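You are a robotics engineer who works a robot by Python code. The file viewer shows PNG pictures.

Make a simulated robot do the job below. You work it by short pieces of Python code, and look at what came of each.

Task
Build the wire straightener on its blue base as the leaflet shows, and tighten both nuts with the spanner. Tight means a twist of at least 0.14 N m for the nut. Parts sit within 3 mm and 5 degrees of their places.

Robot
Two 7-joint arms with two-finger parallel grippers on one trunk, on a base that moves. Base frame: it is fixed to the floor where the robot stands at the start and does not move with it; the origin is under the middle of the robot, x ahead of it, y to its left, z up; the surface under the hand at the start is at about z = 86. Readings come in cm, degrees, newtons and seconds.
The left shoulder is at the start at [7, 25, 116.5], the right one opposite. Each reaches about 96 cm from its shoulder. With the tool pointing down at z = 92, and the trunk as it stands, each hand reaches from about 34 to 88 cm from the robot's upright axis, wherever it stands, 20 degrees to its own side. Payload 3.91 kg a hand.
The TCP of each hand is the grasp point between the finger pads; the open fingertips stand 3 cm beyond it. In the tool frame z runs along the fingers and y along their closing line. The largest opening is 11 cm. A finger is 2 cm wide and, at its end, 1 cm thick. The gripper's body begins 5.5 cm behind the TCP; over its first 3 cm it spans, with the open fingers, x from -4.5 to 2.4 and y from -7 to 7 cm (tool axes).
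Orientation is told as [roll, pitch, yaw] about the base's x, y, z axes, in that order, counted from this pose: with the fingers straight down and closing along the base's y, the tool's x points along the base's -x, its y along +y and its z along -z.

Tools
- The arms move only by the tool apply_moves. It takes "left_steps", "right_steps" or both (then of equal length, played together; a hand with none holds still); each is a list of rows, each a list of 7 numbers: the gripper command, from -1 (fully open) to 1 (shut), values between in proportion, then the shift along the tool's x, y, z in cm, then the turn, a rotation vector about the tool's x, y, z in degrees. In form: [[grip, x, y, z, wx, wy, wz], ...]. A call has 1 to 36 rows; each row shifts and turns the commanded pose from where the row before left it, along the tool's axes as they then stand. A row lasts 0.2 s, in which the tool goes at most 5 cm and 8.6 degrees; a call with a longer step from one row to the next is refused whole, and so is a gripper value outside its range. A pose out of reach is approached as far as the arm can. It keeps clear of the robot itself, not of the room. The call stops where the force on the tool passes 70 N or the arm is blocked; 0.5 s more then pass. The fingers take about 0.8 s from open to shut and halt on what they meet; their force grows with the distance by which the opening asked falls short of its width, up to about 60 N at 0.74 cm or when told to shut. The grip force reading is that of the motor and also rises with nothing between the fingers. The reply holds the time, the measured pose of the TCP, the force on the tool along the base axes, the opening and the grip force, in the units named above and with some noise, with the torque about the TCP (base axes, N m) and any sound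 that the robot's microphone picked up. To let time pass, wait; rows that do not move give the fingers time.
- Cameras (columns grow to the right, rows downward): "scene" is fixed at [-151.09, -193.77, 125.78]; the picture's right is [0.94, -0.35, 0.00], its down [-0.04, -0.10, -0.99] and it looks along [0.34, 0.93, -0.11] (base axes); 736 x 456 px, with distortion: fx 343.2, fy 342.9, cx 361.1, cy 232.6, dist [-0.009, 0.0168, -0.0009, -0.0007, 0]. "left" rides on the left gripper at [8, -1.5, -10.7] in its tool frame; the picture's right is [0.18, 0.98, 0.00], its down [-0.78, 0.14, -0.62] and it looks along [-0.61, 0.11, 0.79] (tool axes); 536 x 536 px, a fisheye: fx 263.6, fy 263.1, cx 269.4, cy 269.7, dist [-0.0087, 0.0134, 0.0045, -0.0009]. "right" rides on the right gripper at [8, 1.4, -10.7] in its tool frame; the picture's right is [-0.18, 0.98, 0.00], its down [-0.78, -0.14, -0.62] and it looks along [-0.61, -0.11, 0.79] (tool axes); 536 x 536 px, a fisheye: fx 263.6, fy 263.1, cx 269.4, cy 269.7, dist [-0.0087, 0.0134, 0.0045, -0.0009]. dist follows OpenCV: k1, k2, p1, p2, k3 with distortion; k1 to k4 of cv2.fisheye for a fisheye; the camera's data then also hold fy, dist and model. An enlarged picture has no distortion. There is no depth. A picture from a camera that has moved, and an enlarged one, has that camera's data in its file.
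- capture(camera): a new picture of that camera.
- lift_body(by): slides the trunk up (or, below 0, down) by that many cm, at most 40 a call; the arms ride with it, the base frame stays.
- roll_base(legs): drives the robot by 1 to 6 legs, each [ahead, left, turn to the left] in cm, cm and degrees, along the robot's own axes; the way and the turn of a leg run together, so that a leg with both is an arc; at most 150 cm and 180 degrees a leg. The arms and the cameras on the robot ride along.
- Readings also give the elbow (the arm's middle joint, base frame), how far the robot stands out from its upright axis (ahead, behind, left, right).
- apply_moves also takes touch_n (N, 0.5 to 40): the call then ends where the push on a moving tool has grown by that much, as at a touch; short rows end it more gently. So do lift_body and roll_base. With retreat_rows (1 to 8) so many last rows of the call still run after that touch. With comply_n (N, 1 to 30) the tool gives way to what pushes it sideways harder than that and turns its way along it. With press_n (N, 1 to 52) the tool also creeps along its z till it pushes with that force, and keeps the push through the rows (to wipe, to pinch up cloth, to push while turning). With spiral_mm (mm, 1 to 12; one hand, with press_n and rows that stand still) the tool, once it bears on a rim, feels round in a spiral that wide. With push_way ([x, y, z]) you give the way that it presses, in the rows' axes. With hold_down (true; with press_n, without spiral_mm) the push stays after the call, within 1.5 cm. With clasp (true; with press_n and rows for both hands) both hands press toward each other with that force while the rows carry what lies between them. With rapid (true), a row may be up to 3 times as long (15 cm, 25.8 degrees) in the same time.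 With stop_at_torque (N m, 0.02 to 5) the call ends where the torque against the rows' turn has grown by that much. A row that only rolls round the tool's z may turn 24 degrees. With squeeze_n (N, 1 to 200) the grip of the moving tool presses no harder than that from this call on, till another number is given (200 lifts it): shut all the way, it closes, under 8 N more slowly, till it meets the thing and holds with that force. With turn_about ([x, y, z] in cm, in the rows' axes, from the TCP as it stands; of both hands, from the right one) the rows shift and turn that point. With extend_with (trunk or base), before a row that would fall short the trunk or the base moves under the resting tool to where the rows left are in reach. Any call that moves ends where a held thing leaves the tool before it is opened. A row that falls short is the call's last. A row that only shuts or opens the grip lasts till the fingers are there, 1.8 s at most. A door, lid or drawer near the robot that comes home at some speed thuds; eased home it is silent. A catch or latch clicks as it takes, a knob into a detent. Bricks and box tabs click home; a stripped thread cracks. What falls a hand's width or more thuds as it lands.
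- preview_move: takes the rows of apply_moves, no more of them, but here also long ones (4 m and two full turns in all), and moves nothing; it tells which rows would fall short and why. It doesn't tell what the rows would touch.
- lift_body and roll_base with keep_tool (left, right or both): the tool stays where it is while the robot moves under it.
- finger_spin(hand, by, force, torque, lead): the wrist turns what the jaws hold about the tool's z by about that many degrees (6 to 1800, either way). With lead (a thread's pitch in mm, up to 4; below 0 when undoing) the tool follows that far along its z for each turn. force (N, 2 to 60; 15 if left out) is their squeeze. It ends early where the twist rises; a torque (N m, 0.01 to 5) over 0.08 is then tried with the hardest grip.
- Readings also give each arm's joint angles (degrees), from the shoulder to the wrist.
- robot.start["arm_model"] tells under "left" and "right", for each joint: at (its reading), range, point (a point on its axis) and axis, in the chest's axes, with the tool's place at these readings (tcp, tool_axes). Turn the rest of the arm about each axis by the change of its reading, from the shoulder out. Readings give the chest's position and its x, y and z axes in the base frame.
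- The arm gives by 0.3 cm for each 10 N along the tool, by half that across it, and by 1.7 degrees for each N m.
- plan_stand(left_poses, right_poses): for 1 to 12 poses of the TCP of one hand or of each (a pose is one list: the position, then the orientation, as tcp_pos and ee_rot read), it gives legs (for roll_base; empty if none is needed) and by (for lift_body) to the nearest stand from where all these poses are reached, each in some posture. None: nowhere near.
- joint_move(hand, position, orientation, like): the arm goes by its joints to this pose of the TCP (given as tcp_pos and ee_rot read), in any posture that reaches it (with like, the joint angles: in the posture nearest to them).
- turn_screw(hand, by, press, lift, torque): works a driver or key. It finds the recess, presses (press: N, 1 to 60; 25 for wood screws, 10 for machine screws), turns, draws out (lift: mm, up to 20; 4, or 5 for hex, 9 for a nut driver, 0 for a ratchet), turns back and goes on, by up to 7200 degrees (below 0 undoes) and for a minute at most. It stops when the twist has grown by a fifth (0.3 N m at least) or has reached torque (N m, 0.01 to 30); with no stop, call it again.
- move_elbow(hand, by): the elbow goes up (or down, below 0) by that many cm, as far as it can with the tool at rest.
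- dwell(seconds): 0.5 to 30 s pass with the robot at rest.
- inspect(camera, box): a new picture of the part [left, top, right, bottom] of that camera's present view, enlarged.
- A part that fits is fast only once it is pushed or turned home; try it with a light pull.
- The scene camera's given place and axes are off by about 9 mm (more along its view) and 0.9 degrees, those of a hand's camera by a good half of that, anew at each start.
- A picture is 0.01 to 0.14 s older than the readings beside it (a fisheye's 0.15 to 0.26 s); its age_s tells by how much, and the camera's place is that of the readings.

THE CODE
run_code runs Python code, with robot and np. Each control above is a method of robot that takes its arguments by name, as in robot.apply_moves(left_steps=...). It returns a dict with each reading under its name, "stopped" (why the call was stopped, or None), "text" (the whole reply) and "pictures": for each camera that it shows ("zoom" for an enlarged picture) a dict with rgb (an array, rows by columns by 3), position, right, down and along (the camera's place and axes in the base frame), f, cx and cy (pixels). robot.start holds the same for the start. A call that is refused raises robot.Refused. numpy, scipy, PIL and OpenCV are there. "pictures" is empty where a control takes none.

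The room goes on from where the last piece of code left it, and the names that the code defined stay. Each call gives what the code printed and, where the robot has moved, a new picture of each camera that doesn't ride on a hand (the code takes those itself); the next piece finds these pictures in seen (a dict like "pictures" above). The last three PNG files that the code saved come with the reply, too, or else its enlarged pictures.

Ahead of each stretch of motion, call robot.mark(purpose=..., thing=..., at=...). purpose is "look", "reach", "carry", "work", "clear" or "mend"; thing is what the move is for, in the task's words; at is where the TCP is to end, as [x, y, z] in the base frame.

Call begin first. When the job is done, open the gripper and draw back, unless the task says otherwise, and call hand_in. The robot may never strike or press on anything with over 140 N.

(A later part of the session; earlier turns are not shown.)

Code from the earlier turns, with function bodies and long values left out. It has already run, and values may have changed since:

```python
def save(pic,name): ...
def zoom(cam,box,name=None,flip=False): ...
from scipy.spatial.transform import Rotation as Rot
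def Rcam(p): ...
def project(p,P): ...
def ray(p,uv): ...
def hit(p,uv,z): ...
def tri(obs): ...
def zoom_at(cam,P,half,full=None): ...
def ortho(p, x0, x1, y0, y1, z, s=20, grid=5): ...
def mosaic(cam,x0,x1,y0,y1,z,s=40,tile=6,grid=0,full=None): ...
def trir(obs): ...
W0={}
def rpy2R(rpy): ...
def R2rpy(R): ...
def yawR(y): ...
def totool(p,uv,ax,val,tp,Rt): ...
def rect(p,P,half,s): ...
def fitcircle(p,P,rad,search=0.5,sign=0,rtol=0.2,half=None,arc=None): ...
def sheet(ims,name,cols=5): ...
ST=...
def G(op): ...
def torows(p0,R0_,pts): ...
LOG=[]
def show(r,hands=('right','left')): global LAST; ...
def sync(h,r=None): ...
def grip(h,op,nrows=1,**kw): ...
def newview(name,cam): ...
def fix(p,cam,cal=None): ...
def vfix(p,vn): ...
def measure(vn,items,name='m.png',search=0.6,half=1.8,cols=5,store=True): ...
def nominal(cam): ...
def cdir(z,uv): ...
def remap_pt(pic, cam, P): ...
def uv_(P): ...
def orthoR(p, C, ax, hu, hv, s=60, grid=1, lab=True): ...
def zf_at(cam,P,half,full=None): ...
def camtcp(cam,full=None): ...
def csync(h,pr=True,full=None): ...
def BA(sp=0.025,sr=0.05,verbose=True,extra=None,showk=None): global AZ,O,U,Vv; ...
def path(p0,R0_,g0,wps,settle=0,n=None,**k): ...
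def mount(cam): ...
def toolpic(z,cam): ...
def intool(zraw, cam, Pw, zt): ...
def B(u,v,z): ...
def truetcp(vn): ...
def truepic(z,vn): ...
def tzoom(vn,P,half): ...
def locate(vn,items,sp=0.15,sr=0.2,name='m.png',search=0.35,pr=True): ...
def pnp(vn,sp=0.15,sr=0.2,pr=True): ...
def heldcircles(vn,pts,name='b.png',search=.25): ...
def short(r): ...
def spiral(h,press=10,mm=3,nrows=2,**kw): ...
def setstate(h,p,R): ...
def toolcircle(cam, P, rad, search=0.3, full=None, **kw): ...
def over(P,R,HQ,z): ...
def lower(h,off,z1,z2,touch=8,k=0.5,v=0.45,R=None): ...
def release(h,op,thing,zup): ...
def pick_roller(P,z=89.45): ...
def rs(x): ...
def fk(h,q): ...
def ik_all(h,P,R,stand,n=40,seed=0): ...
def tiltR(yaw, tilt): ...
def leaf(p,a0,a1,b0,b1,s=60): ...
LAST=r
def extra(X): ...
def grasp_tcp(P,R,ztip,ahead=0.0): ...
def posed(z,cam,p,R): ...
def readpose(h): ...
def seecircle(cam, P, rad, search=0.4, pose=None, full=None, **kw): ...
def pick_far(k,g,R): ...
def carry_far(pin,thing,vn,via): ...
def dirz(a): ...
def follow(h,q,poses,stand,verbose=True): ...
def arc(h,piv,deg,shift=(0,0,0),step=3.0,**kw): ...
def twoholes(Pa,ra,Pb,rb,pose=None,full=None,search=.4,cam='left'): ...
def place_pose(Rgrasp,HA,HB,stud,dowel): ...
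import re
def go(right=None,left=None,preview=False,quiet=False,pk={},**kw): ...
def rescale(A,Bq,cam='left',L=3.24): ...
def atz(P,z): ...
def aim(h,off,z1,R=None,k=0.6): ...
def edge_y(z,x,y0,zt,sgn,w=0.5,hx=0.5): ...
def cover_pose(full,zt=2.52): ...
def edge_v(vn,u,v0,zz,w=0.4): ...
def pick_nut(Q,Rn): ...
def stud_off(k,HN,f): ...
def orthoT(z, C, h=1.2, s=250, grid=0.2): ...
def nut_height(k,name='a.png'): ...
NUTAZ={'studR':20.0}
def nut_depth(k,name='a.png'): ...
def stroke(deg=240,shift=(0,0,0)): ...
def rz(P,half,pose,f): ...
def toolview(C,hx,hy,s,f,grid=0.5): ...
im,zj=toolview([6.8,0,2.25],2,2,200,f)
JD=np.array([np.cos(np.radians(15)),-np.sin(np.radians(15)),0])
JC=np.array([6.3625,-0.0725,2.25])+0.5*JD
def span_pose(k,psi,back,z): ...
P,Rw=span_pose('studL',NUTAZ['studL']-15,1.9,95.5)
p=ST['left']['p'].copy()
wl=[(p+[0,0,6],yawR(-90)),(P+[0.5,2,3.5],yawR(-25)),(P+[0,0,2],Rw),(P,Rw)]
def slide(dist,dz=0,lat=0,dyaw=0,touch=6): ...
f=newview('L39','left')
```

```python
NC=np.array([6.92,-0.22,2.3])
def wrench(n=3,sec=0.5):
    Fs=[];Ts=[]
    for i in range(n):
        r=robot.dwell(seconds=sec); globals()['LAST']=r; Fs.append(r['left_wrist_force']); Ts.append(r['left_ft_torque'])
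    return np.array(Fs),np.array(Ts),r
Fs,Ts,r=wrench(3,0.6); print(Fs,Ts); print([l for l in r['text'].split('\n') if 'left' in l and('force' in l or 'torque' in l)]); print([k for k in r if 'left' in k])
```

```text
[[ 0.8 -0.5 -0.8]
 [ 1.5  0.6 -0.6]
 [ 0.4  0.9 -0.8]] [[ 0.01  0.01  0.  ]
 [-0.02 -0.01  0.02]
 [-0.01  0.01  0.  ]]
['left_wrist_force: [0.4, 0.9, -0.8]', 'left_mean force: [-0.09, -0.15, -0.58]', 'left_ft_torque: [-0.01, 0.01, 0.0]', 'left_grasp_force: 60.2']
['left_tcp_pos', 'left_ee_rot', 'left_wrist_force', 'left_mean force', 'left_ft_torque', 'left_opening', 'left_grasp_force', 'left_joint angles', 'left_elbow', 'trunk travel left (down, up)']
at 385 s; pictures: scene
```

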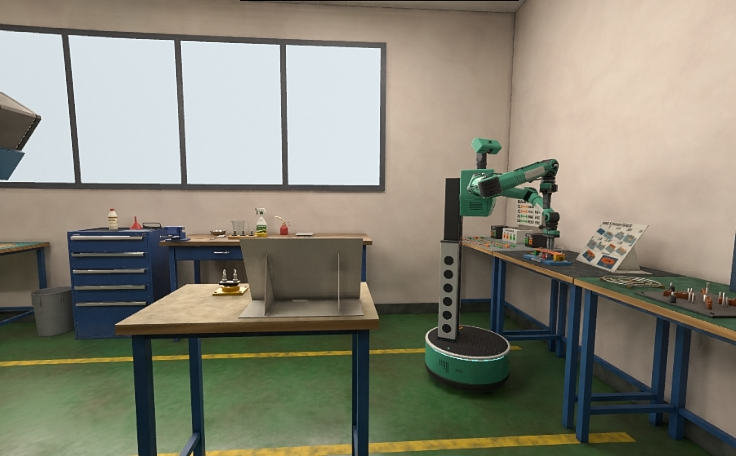

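```python
def twist(r):
    F=np.array(r.get('left_mean force',r['left_wrist_force'])); R=rpy2R(r['left_ee_rot']); arm=-(R@NC)/100
    return r['left_ft_torque'][2]+np.cross(arm,F)[2],F
def turn(deg,still=3,step=1.5):
    p0=ST['left']['p'].copy(); R0_=ST['left']['R'].copy(); piv=p0+R0_@NC; N=max(1,int(np.ceil(abs(deg)/step))); pts=[]
    for i in range(1,N+1):
        Rz=Rot.from_euler('z',-deg*i/N,degrees=True).as_matrix(); pts.append((piv+Rz@(p0-piv),Rz@R0_,1.0))
    rows=torows(p0,R0_,pts)+[[1.0,0,0,0,0,0,0]]*still
    r=robot.apply_moves(left_steps=rows); ST['left'].update(p=pts[-1][0],R=pts[-1][1]); globals()['LAST']=r
    M,F=twist(r); print('cmd yaw %.1f read %.1f  M %.3f  F %s Tz %.2f'%(R2rpy(ST['left']['R'])[2],r['left_ee_rot'][2],M,F.round(2),r['left_ft_torque'][2]),r['stopped'] or '',[l for l in r['text'].split('\n') if 'sound' in l.lower() or 'heard' in l.lower()])
    return M
M=turn(3)
for i in range(4):
    if M>0.17: break
    M=turn(2)
f=newview('L40','left'); toolview([7.2,-0.3,2.3],2,2,200,f)[0].save('b.png')
```

```text
cmd yaw -16.6 read -16.5  M 0.024  F [-1.65 -0.1  -1.17] Tz 0.06  []
cmd yaw -18.6 read -18.4  M 0.065  F [ 1.13 -1.77  1.4 ] Tz 0.16  []
cmd yaw -20.6 read -20.7  M 0.054  F [ 1.46 -0.75 -0.86] Tz 0.07  []
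cmd yaw -22.6 read -22.4  M 0.108  F [ 3.76 -1.74 -0.41] Tz 0.13  []
cmd yaw -24.6 read -24.5  M 0.081  F [ 2.96 -0.74  0.  ] Tz 0.05  []
at 390 s; pictures: scene, b.png
```

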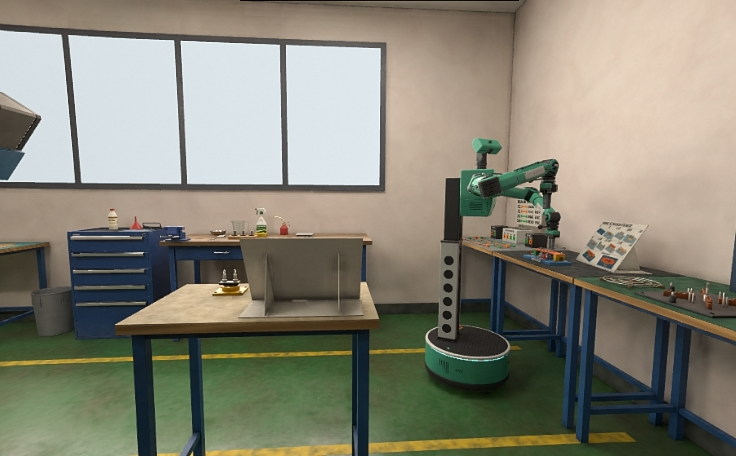

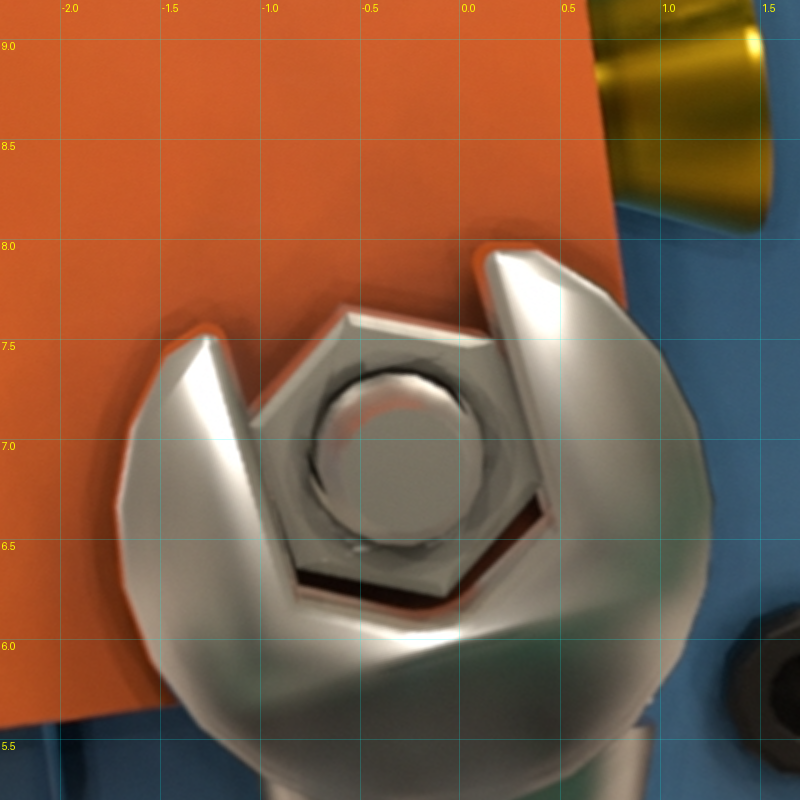

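```python
import inspect as _i
robot.mark(purpose='work',thing='left nut, with the spanner',at=[52.9,-24.0,95.25])
M=turn(4)
print(LAST['left_tcp_pos'],LAST['left_ee_rot'],LAST['left_ft_torque'],LAST.get('left_mean force'))
```

```text
cmd yaw -28.6 read -28.5  M 0.241  F [ 1.52  0.23 -0.61] Tz 0.18  []
[53.1, -23.86, 95.26] [-0.4, -0.3, -28.5] [-0.1, -0.1, 0.18] [1.52, 0.23, -0.61]
at 392 s; pictures: scene
```

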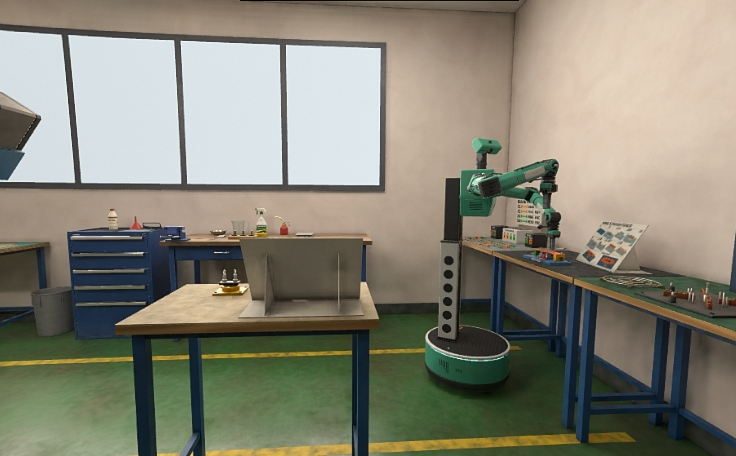

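```python
Ms=[]
for i in range(2):
    r=robot.dwell(seconds=0.5); M,F=twist(r); Ms.append(M); print(round(M,3),F,r['left_ft_torque'],r['left_ee_rot'])
f=newview('tL1','left')
im,z=toolview([6.9,-0.3,2.4],2.5,2,170,f); im.save('a.png')
save(f,'b.png')
```

```text
0.035 [ 0.9  -0.69 -0.69] [-0.1, -0.01, 0.05] [-0.4, -0.3, -28.5]
0.037 [ 1.04 -0.4  -1.  ] [-0.01, -0.03, 0.03] [-0.2, -0.1, -28.5]
at 393 s; pictures: scene, a.png, b.png
```

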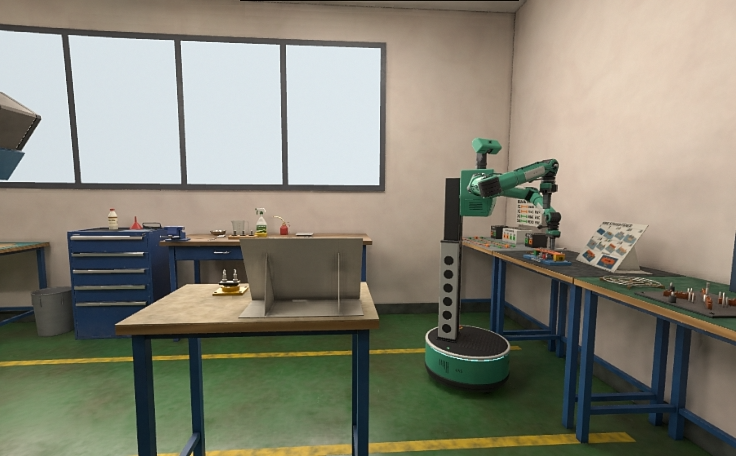

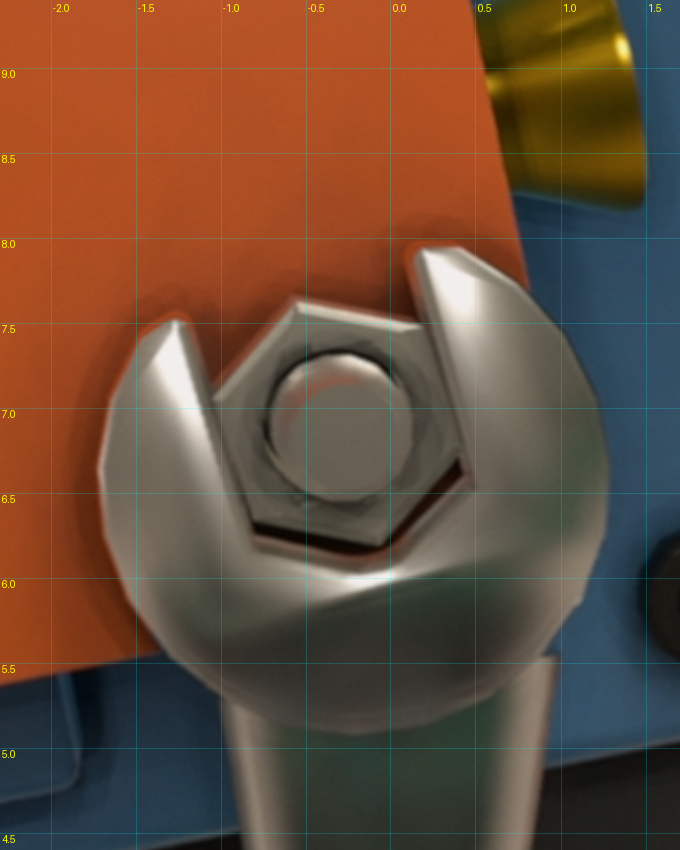

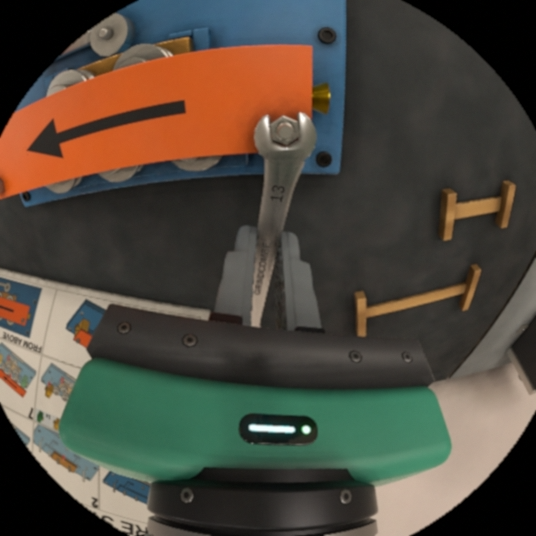

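```python
NC=np.array([6.89,-0.29,2.3])
def tturn(deg,tq,step=0.5):
    p0=ST['left']['p'].copy(); R0_=ST['left']['R'].copy(); piv=p0+R0_@NC; N=max(1,int(np.ceil(abs(deg)/step)))
    rows=[[1.0,0,0,0,0,0,deg/N]]*N
    y0=LAST['left_ee_rot'][2]
    r=robot.apply_moves(left_steps=rows,turn_about=[float(x) for x in NC],stop_at_torque=tq); globals()['LAST']=r
    done=deg if not r['stopped'] else R2rpy(R0_)[2]-r['left_ee_rot'][2]
    Rz=Rot.from_euler('z',-done,degrees=True).as_matrix(); ST['left'].update(p=piv+Rz@(p0-piv),R=Rz@R0_)
    M,F=twist(r); print('turned %.1f read yaw %.1f M %.3f F %s Tz %.2f'%(done,r['left_ee_rot'][2],M,F.round(2),r['left_ft_torque'][2]),r['stopped'])
    return r
r=tturn(4,0.2); print(r['text'])
```

```text
turned 4.0 read yaw -32.4 M 0.263 F [ 3.7 -0.9  0.1] Tz 0.19 None
clock: 396.0
left_tcp_pos: [52.84, -24.34, 95.22]
left_ee_rot: [-0.2, -0.1, -32.4]
left_wrist_force: [3.7, -0.9, 0.1]
left_ft_torque: [-0.17, 0.08, 0.19]
left_opening: 1.25
left_grasp_force: 59.7
left_joint angles: [82.3, 43.6, -112.6, 107.9, -105.3, 65.2, -96.8]
left_elbow: [65.15, 7.2, 130.21]
right_tcp_pos: [3.75, -60.32, 124.2]
right_ee_rot: [0.4, -0.3, -63.5]
right_wrist_force: [0.9, -1.0, -0.3]
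right_ft_torque: [0.01, 0.02, 0.02]
right_opening: 4.55
right_grasp_force: 0.0
right_joint angles: [67.4, 77.0, -50.3, 123.7, 95.4, -106.8, 62.6]
right_elbow: [-31.87, -57.39, 132.06]
left joints allow a turn about the tool's z of: [70.0, -280.0]
trunk travel left (down, up): [-78.4, 15.6]
robot x, y, heading: [2.29, -1.03, -46.6]
stands out: [56.4, 29.0, 59.3, 71.6]
chest position: [3.0, -1.57, 135.11]
chest axes: [[0.686, -0.7276, -0.0036], [0.7276, 0.686, 0.0004], [0.0022, -0.0029, 1.0]]
at 396 s; pictures: scene
```

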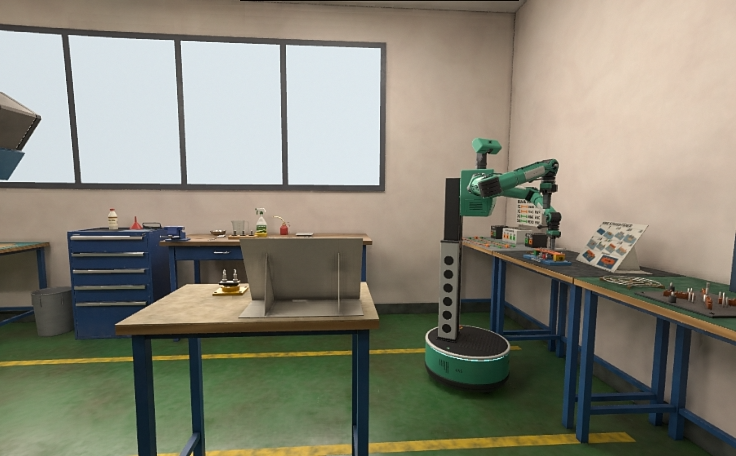

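```python
f=newview('tL2','left')
im,z=toolview([6.9,-0.3,2.4],2.5,2,170,f); im.save('a.png')
print(ST['left']['p'],R2rpy(ST['left']['R']))
JC=np.array([6.845,-0.275,2.25]); a=np.radians(-15.5); JD=np.array([np.cos(a),np.sin(a),0])
for psi in (-55,5):
    P,Rw=span_pose('studR',psi,1.9,95.5); print(psi,P)
    p0=ST['left']['p']; R0=ST['left']['R']
    go(left=[(p0+[0,0,3],R0),(P+[0,0,2.6],Rw),(P,Rw)],preview=True)
    P2,R2_=span_pose('studR',psi-25,0,95.25)
    go(left=[(p0+[0,0,3],R0),(P+[0,0,2.6],Rw),(P,Rw),(P2,R2_)],preview=True)
```

```text
[ 52.73992632 -24.38522414  95.25      ] [  0.    0.  -32.6]
-55 [ 46.22235861 -48.21716531  95.5       ]
10 rows; every row is in reach
13 rows; every row is in reach
5 [ 49.17953642 -40.02332584  95.5       ]
9 rows; every row is in reach
12 rows; every row is in reach
at 396 s; pictures: scene, a.png
```

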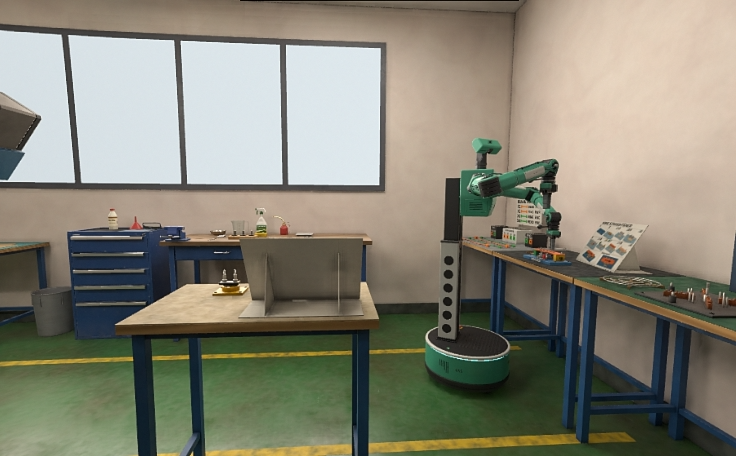

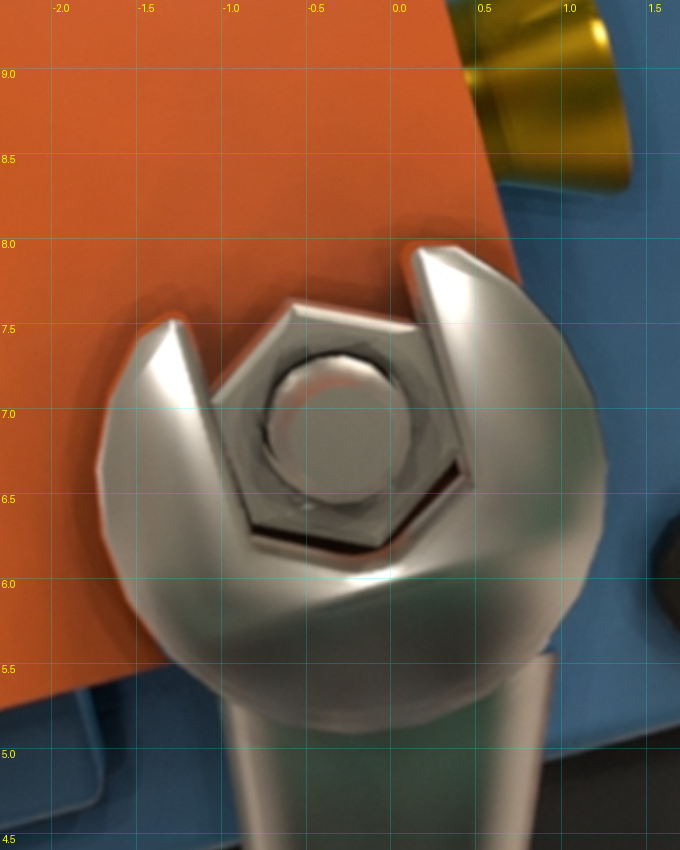

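```python
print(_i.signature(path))
p0=ST['left']['p'].copy(); R0=ST['left']['R'].copy(); piv=p0+R0@NC
Rz=Rot.from_euler('z',2.8,degrees=True).as_matrix(); R1=Rz@R0; p1=piv+Rz@(p0-piv)-0.15*(R1@JD)
p2=p1-1.5*(R1@JD)+[0,0,0.5]
robot.mark(purpose='clear',thing='spanner off the left nut',at=[float(x) for x in p2])
r=go(left=[(p1,R1),(p1-0.3*(R1@JD)+[0,0,0.05],R1),(p2,R1)],pk=dict(v=0.45,w=1.5,blend=0.1,ease=0,settle=0),touch_n=10)
P,Rw=span_pose('studR',-55,1.9,95.5)
if not r['stopped']:
    robot.mark(purpose='carry',thing='spanner to the right nut',at=[float(x) for x in P])
    r=go(left=[(p2+[0.3,-0.3,2.8],R1),(P+[0,0,3.0],Rw),(P+[0,0,1.3],Rw)],pk=dict(v=3,blend=1.0,settle=2))
    f=newview('tR0','left'); save(f,'b.png')
    im,z=toolview([8.0,-0.5,3.6],2.5,2,170,f); im.save('a.png')
```

```text
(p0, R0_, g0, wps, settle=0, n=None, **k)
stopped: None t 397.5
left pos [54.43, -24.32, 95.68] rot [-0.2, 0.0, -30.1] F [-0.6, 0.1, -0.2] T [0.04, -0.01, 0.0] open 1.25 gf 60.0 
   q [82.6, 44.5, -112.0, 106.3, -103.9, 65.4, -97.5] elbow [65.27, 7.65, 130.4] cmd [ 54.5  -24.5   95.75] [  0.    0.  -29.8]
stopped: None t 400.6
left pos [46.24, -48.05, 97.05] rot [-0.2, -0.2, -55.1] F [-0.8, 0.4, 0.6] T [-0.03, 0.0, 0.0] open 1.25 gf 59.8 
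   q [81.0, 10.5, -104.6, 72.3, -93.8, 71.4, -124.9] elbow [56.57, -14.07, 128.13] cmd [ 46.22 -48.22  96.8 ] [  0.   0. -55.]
at 401 s; pictures: scene, b.png, a.png
```

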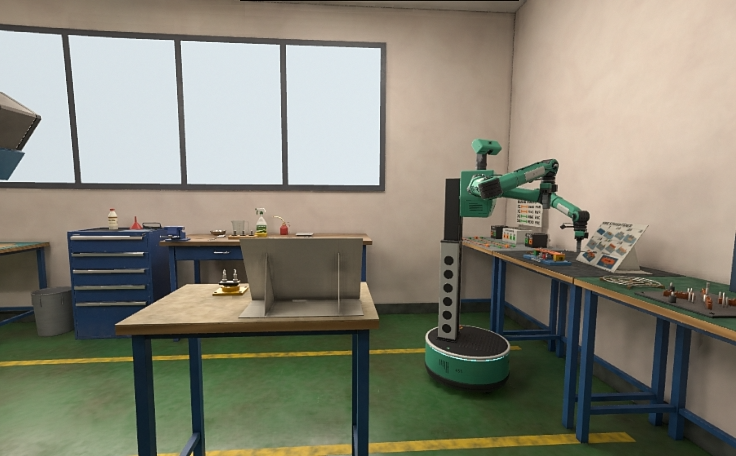

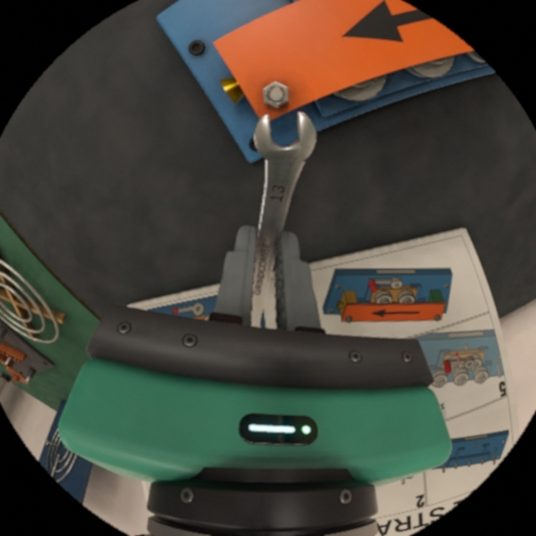

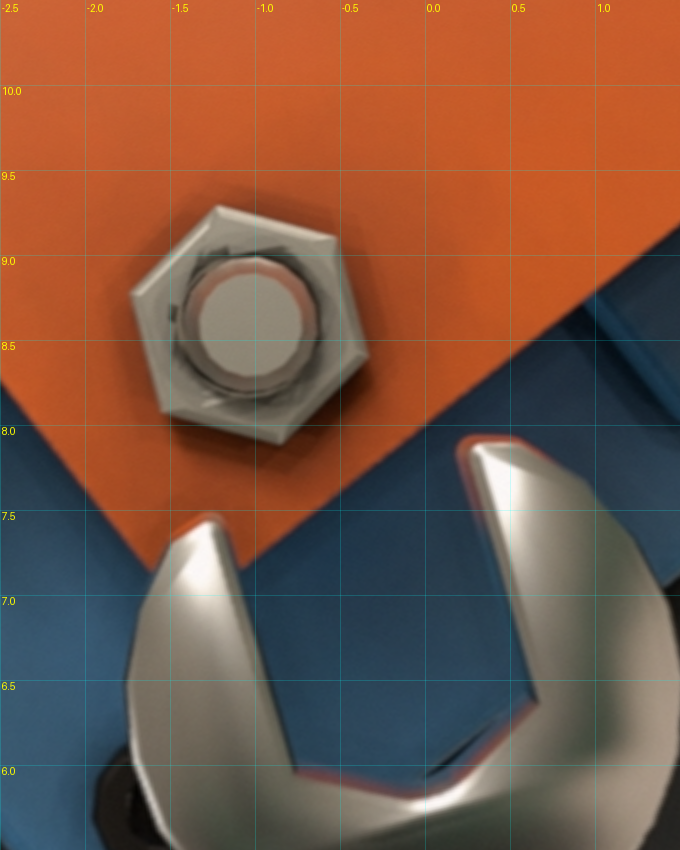

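```python
R=ST['left']['R']; l=R@np.array([-JD[1],JD[0],0])
Pn=ST['left']['p']+(-0.15)*l; Pn[2]=95.45
robot.mark(purpose='reach',thing='right nut, with the spanner',at=[float(x) for x in Pn])
r=go(left=[(Pn,R)],pk=dict(v=0.5,ease=0,settle=2),touch_n=5)
f=newview('tR1','left')
im,z=toolview([7.8,-0.3,2.4],2.5,2,170,f); im.save('a.png')
```

```text
stopped: None t 401.8
left pos [46.09, -48.2, 95.63] rot [-0.2, -0.2, -55.1] F [-0.5, 0.8, -0.7] T [0.0, -0.02, 0.03] open 1.25 gf 59.8 
   q [79.9, 9.8, -105.1, 71.1, -94.5, 70.5, -125.1] elbow [55.92, -14.34, 127.31] cmd [ 46.13 -48.33  95.45] [  0.   0. -55.]
at 402 s; pictures: scene, a.png
```

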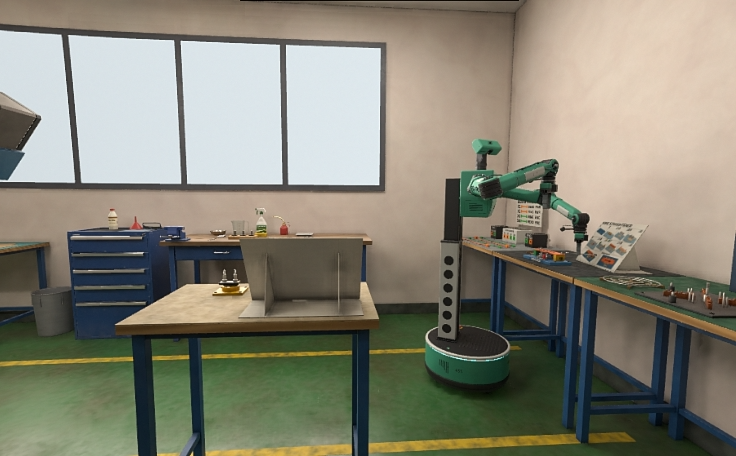

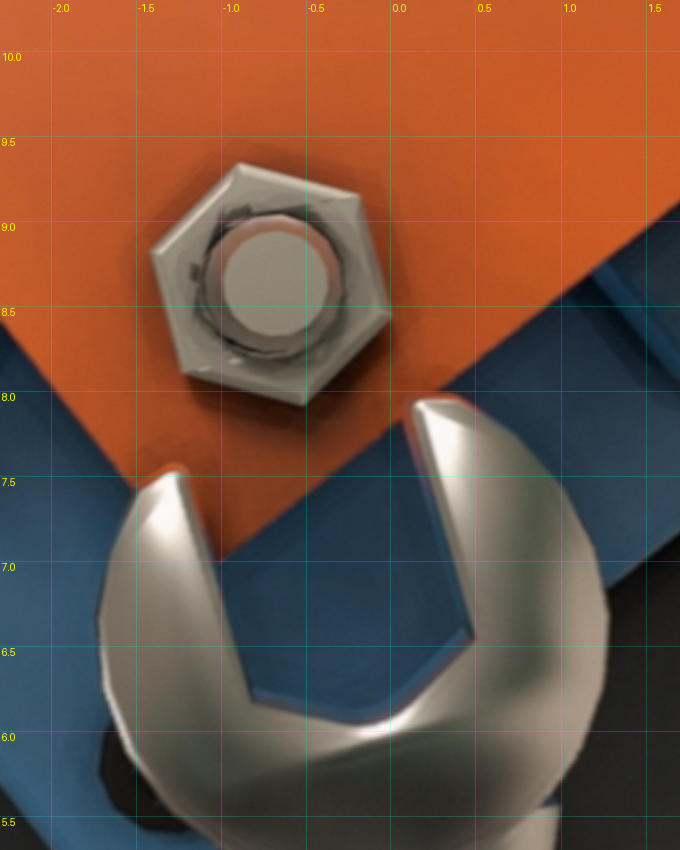

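```python
robot.mark(purpose='reach',thing='right nut, with the spanner',at=[float(x) for x in ST['left']['p']+1.75*(ST['left']['R']@JD)+[0,0,-0.3]])
r=slide(1.76,dz=-0.3,lat=0.10,dyaw=0)
f=newview('tR2','left')
im,z=toolview([6.9,-0.3,2.4],2.5,2,170,f); im.save('a.png')
```

```text
stopped: None t 404.0
left pos [44.89, -47.22, 95.35] rot [-0.3, -0.3, -55.2] F [0.6, 1.2, -0.6] T [0.05, -0.02, -0.13] open 1.25 gf 59.9 
   q [80.7, 10.4, -106.7, 74.4, -94.4, 69.4, -122.4] elbow [56.43, -13.77, 127.34] cmd [ 44.83 -47.14  95.15] [  0.   0. -55.]
at 404 s; pictures: scene, a.png
```

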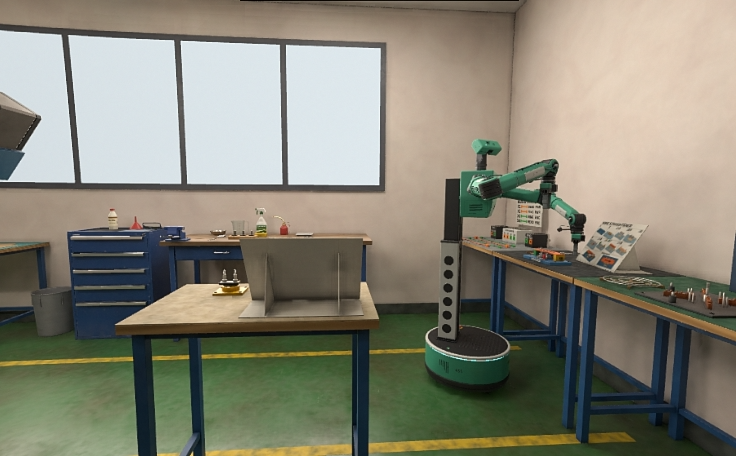

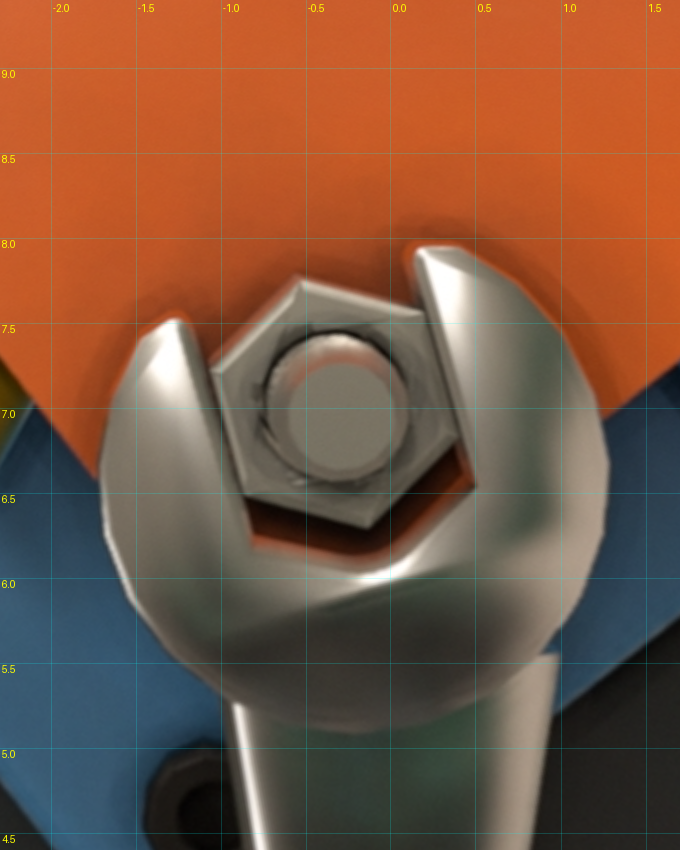

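```python
NC=np.array([6.92,-0.31,2.3])
robot.mark(purpose='work',thing='right nut, with the spanner',at=[43.0,-48.1,95.25])
p0=ST['left']['p'].copy(); R0=ST['left']['R'].copy()
sh=R0@(0.10*JD+0.02*np.array([-JD[1],JD[0],0]))+np.array([0,0,-0.05]); piv=p0+sh+R0@NC
pts=[]
for i,(s,a) in enumerate([(0.5,0.7),(1,1.8),(1,3.0),(1,4.2),(1,5.4),(1,6.6),(1,7.8),(1,9.0)]):
    Rz=Rot.from_euler('z',-a,degrees=True).as_matrix(); pts.append((piv+Rz@(p0+sh-piv)-(1-s)*sh,Rz@R0,1.0))
r=robot.apply_moves(left_steps=torows(p0,R0,pts),stop_at_torque=0.36); LAST=r
print(r['stopped']); 
if not r['stopped']: ST['left'].update(p=pts[-1][0],R=pts[-1][1])
print(r['left_ee_rot'],r['left_ft_torque'],twist(r))
f=newview('tR3','left')
im,z=toolview([6.9,-0.3,2.4],2.5,2,170,f); im.save('a.png')
```

```text
None
[-0.4, 0.0, -63.9] [-0.06, 0.02, 0.2] (np.float64(0.06921012302688478), array([-1. , -2.1, -1.3]))
at 406 s; pictures: scene, a.png
```

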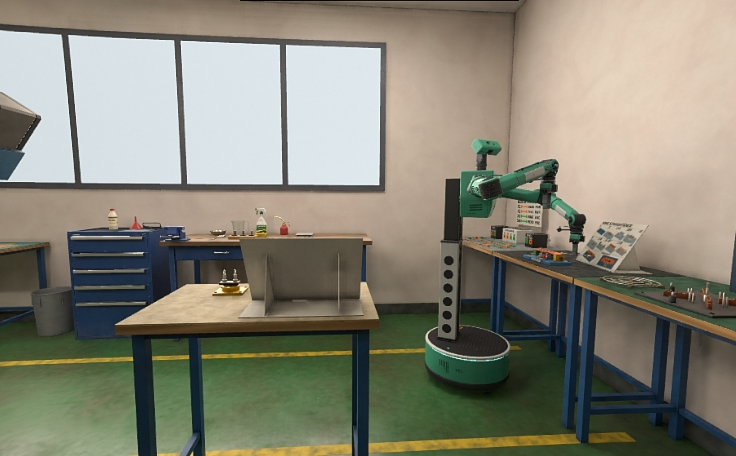

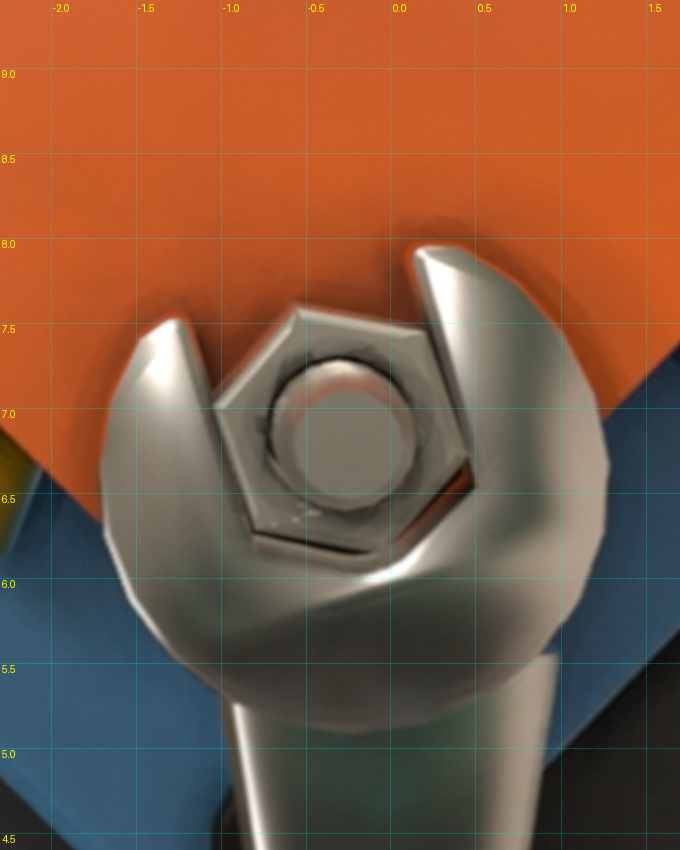

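```python
NC=np.array([6.88,-0.29,2.3])
r=tturn(6,0.2,step=0.6); print(r['left_ft_torque'],r['left_wrist_force'])
f=newview('tR4','left')
im,z=toolview([6.9,-0.3,2.4],2.5,2,170,f); im.save('a.png')
```

```text
turned 6.0 read yaw -69.6 M 0.227 F [ 2.  -2.6  0.7] Tz 0.17 None
[-0.06, -0.03, 0.17] [2.0, -2.6, 0.7]
at 408 s; pictures: scene, a.png
```

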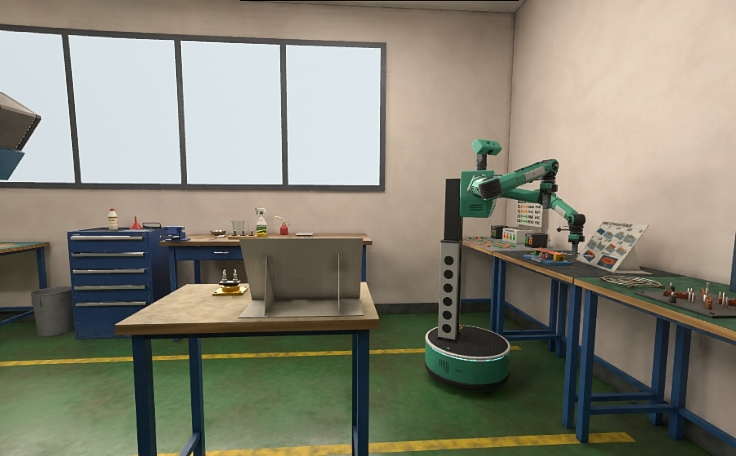

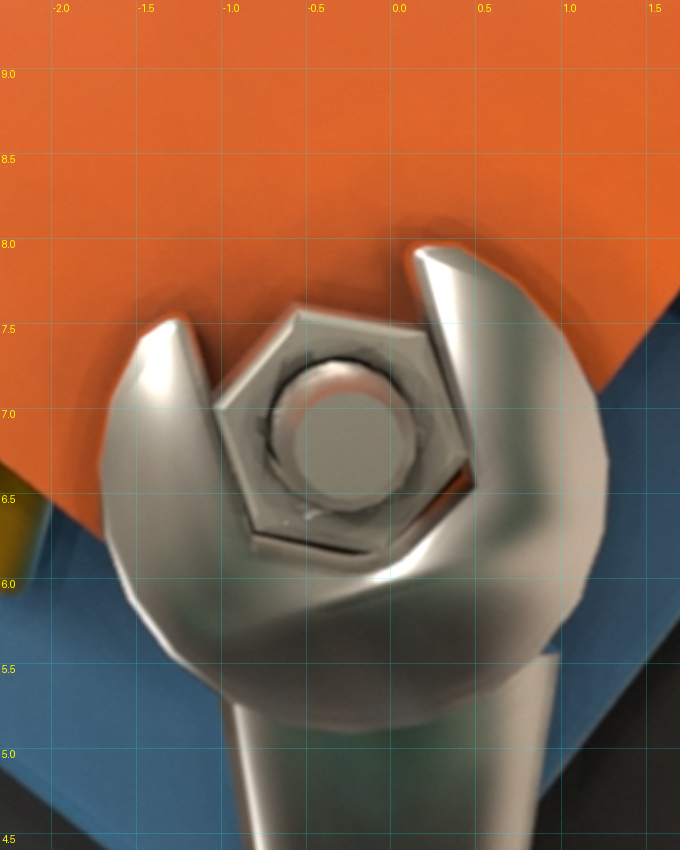

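```python
M=turn(4,still=3,step=1.0); print(LAST['left_ft_torque'],LAST['left_wrist_force'],LAST.get('left_mean force'))
f=newview('tR5','left')
im,z=toolview([6.9,-0.3,2.4],2.5,2,170,f); im.save('a.png')
```

```text
cmd yaw -74.0 read -73.5  M 0.191  F [ 0.76 -4.38 -0.15] Tz 0.24  []
[0.01, -0.09, 0.24] [1.2, -4.9, -0.4] [0.76, -4.38, -0.15]
at 410 s; pictures: scene, a.png
```

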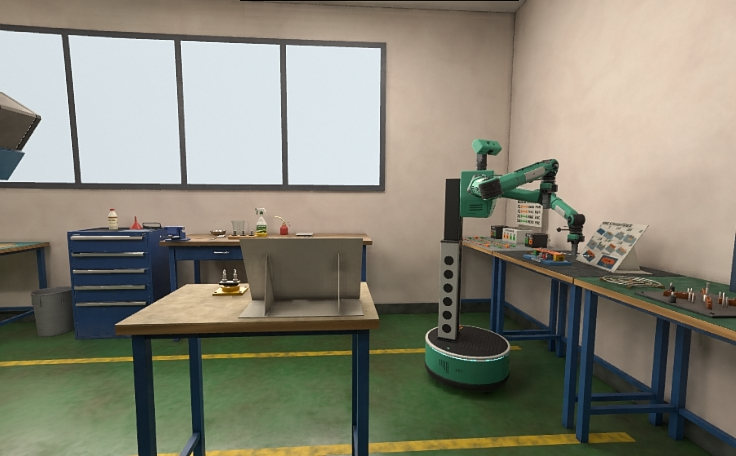

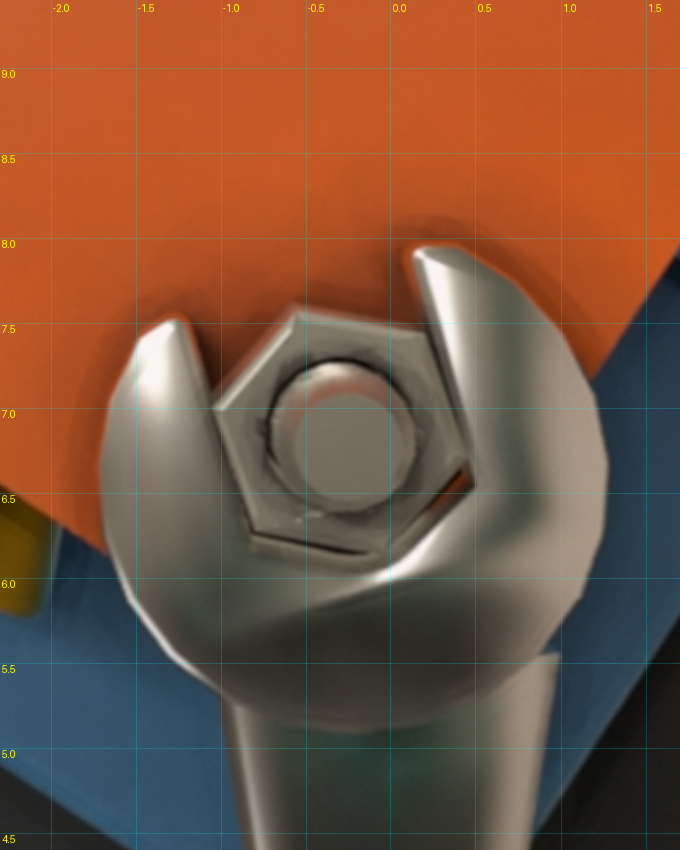

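```python
NC=np.array([6.86,-0.29,2.3])
M=turn(4,still=3,step=1.34); print(LAST['left_ft_torque'],LAST['left_wrist_force'],LAST.get('left_mean force'),LAST['left_joint angles'])
f=newview('tR6','left')
im,z=toolview([6.9,-0.3,2.4],2.5,2,170,f); im.save('a.png')
```

```text
cmd yaw -78.0 read -77.6  M 0.176  F [ 0.61 -5.34 -1.96] Tz 0.23  []
[-0.14, -0.03, 0.23] [1.0, -4.9, -1.1] [0.61, -5.34, -1.96] [80.6, 7.8, -107.1, 74.2, -94.8, 69.1, -142.2]
at 411 s; pictures: scene, a.png
```

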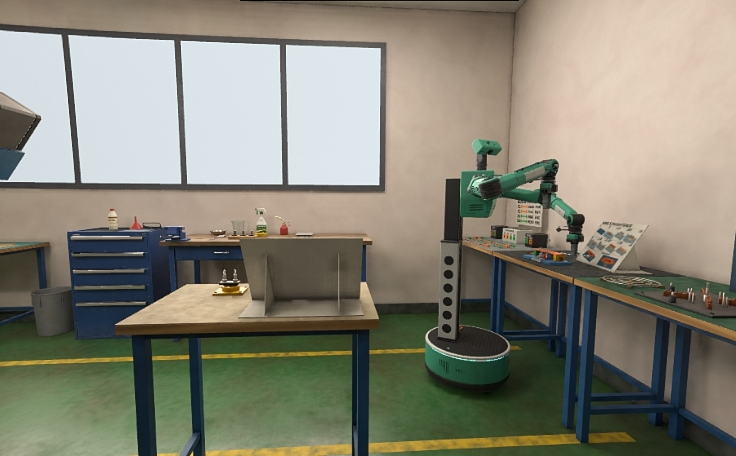

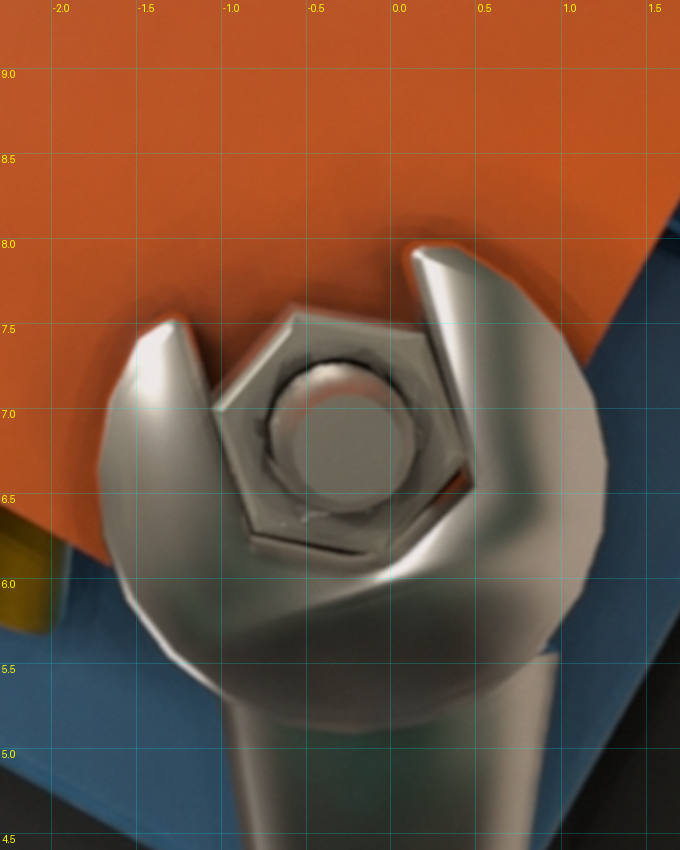

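```python
for i in range(3):
    r=robot.dwell(seconds=0.5); M,F=twist(r); print(r['clock'],round(M,3),F,r['left_ft_torque'],r['left_ee_rot'],r['left_tcp_pos'])
LAST=r
print(ST['left']['p'])
f=newview('tR7','left')
im,z=toolview([6.9,-0.3,2.4],2.5,2,170,f); im.save('a.png')
```

```text
411.3 0.165 [ 0.27 -5.36 -1.22] [-0.14, -0.18, 0.24] [0.1, -0.6, -77.7] [42.38, -48.21, 95.25]
411.8 0.179 [ 0.95 -6.04 -0.49] [-0.17, -0.16, 0.22] [0.1, -0.5, -77.8] [42.37, -48.21, 95.24]
412.3 0.077 [ 1.24 -5.54 -0.47] [-0.13, -0.04, 0.09] [0.1, -0.5, -77.8] [42.36, -48.21, 95.24]
[ 42.29592894 -48.26269283  95.1       ]
at 412 s; pictures: scene, a.png
```

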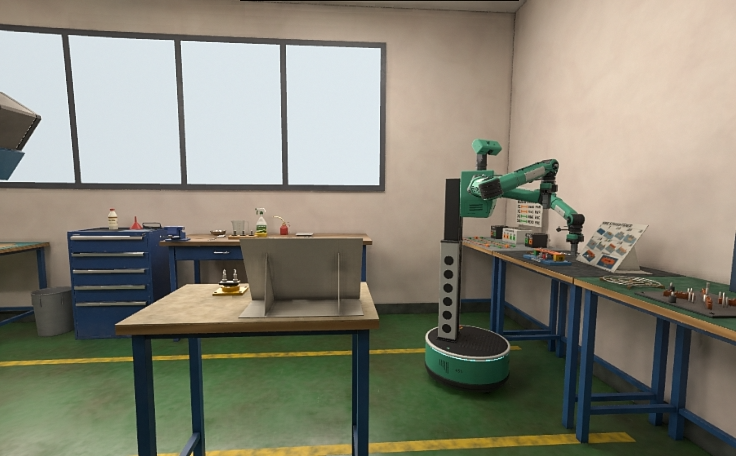

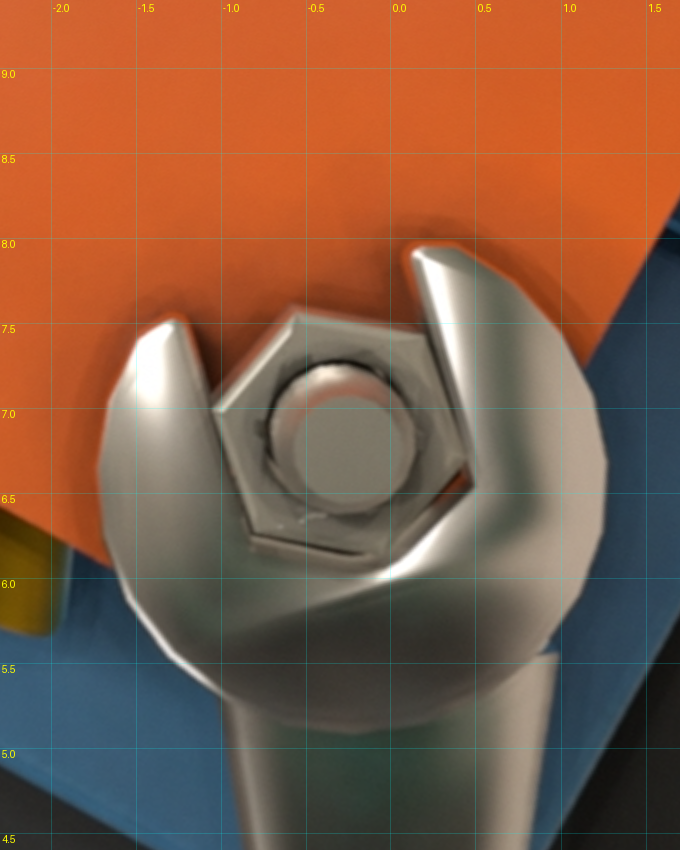

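```python
def series(n):
    out=[]
    for i in range(n):
        r=robot.capture(camera='scene')
        if 'left_ft_torque' not in r: print(r.keys()); return
        M,F=twist(r); out.append([r['clock'],M,*F,*r['left_ft_torque']])
    return np.array(out)
S=series(12)
if S is not None:
    print(S.round(3)); print(S.mean(0).round(3),S.std(0).round(3))
```

```text
dict_keys(['stopped', 'text', 'taken', 'pictures'])
at 412 s; pictures: none, as the robot has not moved
```

```python
def series(n):
    out=[]
    for i in range(n):
        r=robot.dwell(seconds=0.5); globals()['LAST']=r
        M,F=twist(r); out.append([r['clock'],M,*F,*r['left_ft_torque'],r['left_ee_rot'][2]])
    np.set_printoptions(suppress=True,linewidth=150)
    return np.array(out)
S=series(4)
print(S.round(3)); print(S.mean(0).round(3),S.std(0).round(3))
print([k for k in LAST.keys()])
print([ (x.get('clock'),[l for l in x['text'].split('\n') if re.search('sound|heard|click|crack|thud',l.lower())]) for x in LOG if re.search('sound|heard|click|crack|thud',x['text'].lower())])
```

```text
[[412.9     0.065   0.9    -5.47   -0.21   -0.14   -0.06    0.1   -77.9  ]
 [413.4     0.008   0.42   -5.21   -0.78   -0.09    0.03    0.07  -77.9  ]
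 [413.9     0.03    0.27   -5.66   -0.86   -0.1    -0.04    0.11  -77.9  ]
 [414.4     0.002  -0.08   -5.42   -0.9    -0.08   -0.07    0.1   -78.   ]]
[413.65    0.026   0.378  -5.44   -0.688  -0.103  -0.035   0.095 -77.925] [0.559 0.025 0.352 0.16  0.279 0.023 0.039 0.015 0.043]
['stopped', 'text', 'clock', 'left_tcp_pos', 'left_ee_rot', 'left_wrist_force', 'left_mean force', 'left_ft_torque', 'left_opening', 'left_grasp_force', 'left_joint angles', 'left_elbow', 'right_tcp_pos', 'right_ee_rot', 'right_wrist_force', 'right_mean force', 'right_ft_torque', 'right_opening', 'right_grasp_force', 'right_joint angles', 'right_elbow', 'trunk travel left (down, up)', 'robot x, y, heading', 'stands out', 'chest position', 'chest axes', 'pictures']
[]
at 414 s; pictures: scene
```

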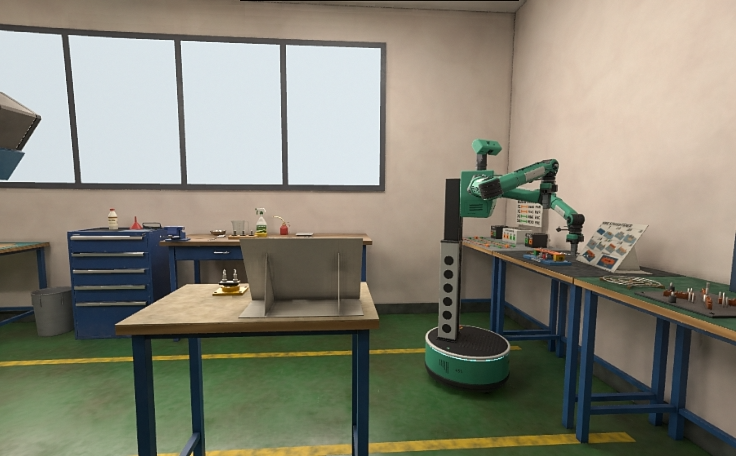

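```python
def turn2(deg,tq,step=1.0,still=2,back=0.0):
    p0=ST['left']['p'].copy(); R0_=ST['left']['R'].copy(); piv=p0+R0_@NC; N=max(1,int(np.ceil(abs(deg)/step)))
    rows=[[1.0,float(-back/N*JD[0]),float(-back/N*JD[1]),0,0,0,deg/N]]*N+[[1.0,0,0,0,0,0,0]]*still
    r=robot.apply_moves(left_steps=rows,turn_about=[float(x) for x in NC],stop_at_torque=tq); globals()['LAST']=r; LOG.append(r)
    done=deg if not r['stopped'] else R2rpy(R0_)[2]-r['left_ee_rot'][2]
    Rz=Rot.from_euler('z',-done,degrees=True).as_matrix(); Rh=Rot.from_euler('z',-done/2,degrees=True).as_matrix()
    ST['left'].update(p=piv+Rz@(p0-piv)-back*done/deg*(Rh@R0_@JD),R=Rz@R0_)
    M,F=twist(r); print('turned %.1f read yaw %.1f M %.3f F %s Tz %.2f'%(done,r['left_ee_rot'][2],M,F.round(2),r['left_ft_torque'][2]),r['stopped'],r['left_wrist_force'])
    print([l for l in r['text'].split('\n') if re.search('sound|heard|click|crack|thud',l.lower())])
    return r
robot.mark(purpose='work',thing='right nut, with the spanner',at=[41.4,-48.4,95.25])
r=turn2(8,0.35,back=0.05)
f=newview('tR8','left')
im,z=toolview([6.9,-0.3,2.4],2.5,2,170,f); im.save('a.png')
```

```text
turned 8.0 read yaw -86.1 M 0.290 F [-0.17  0.2  -0.23] Tz 0.30 None [0.2, 1.3, -0.1]
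[]
at 418 s; pictures: scene, a.png
```

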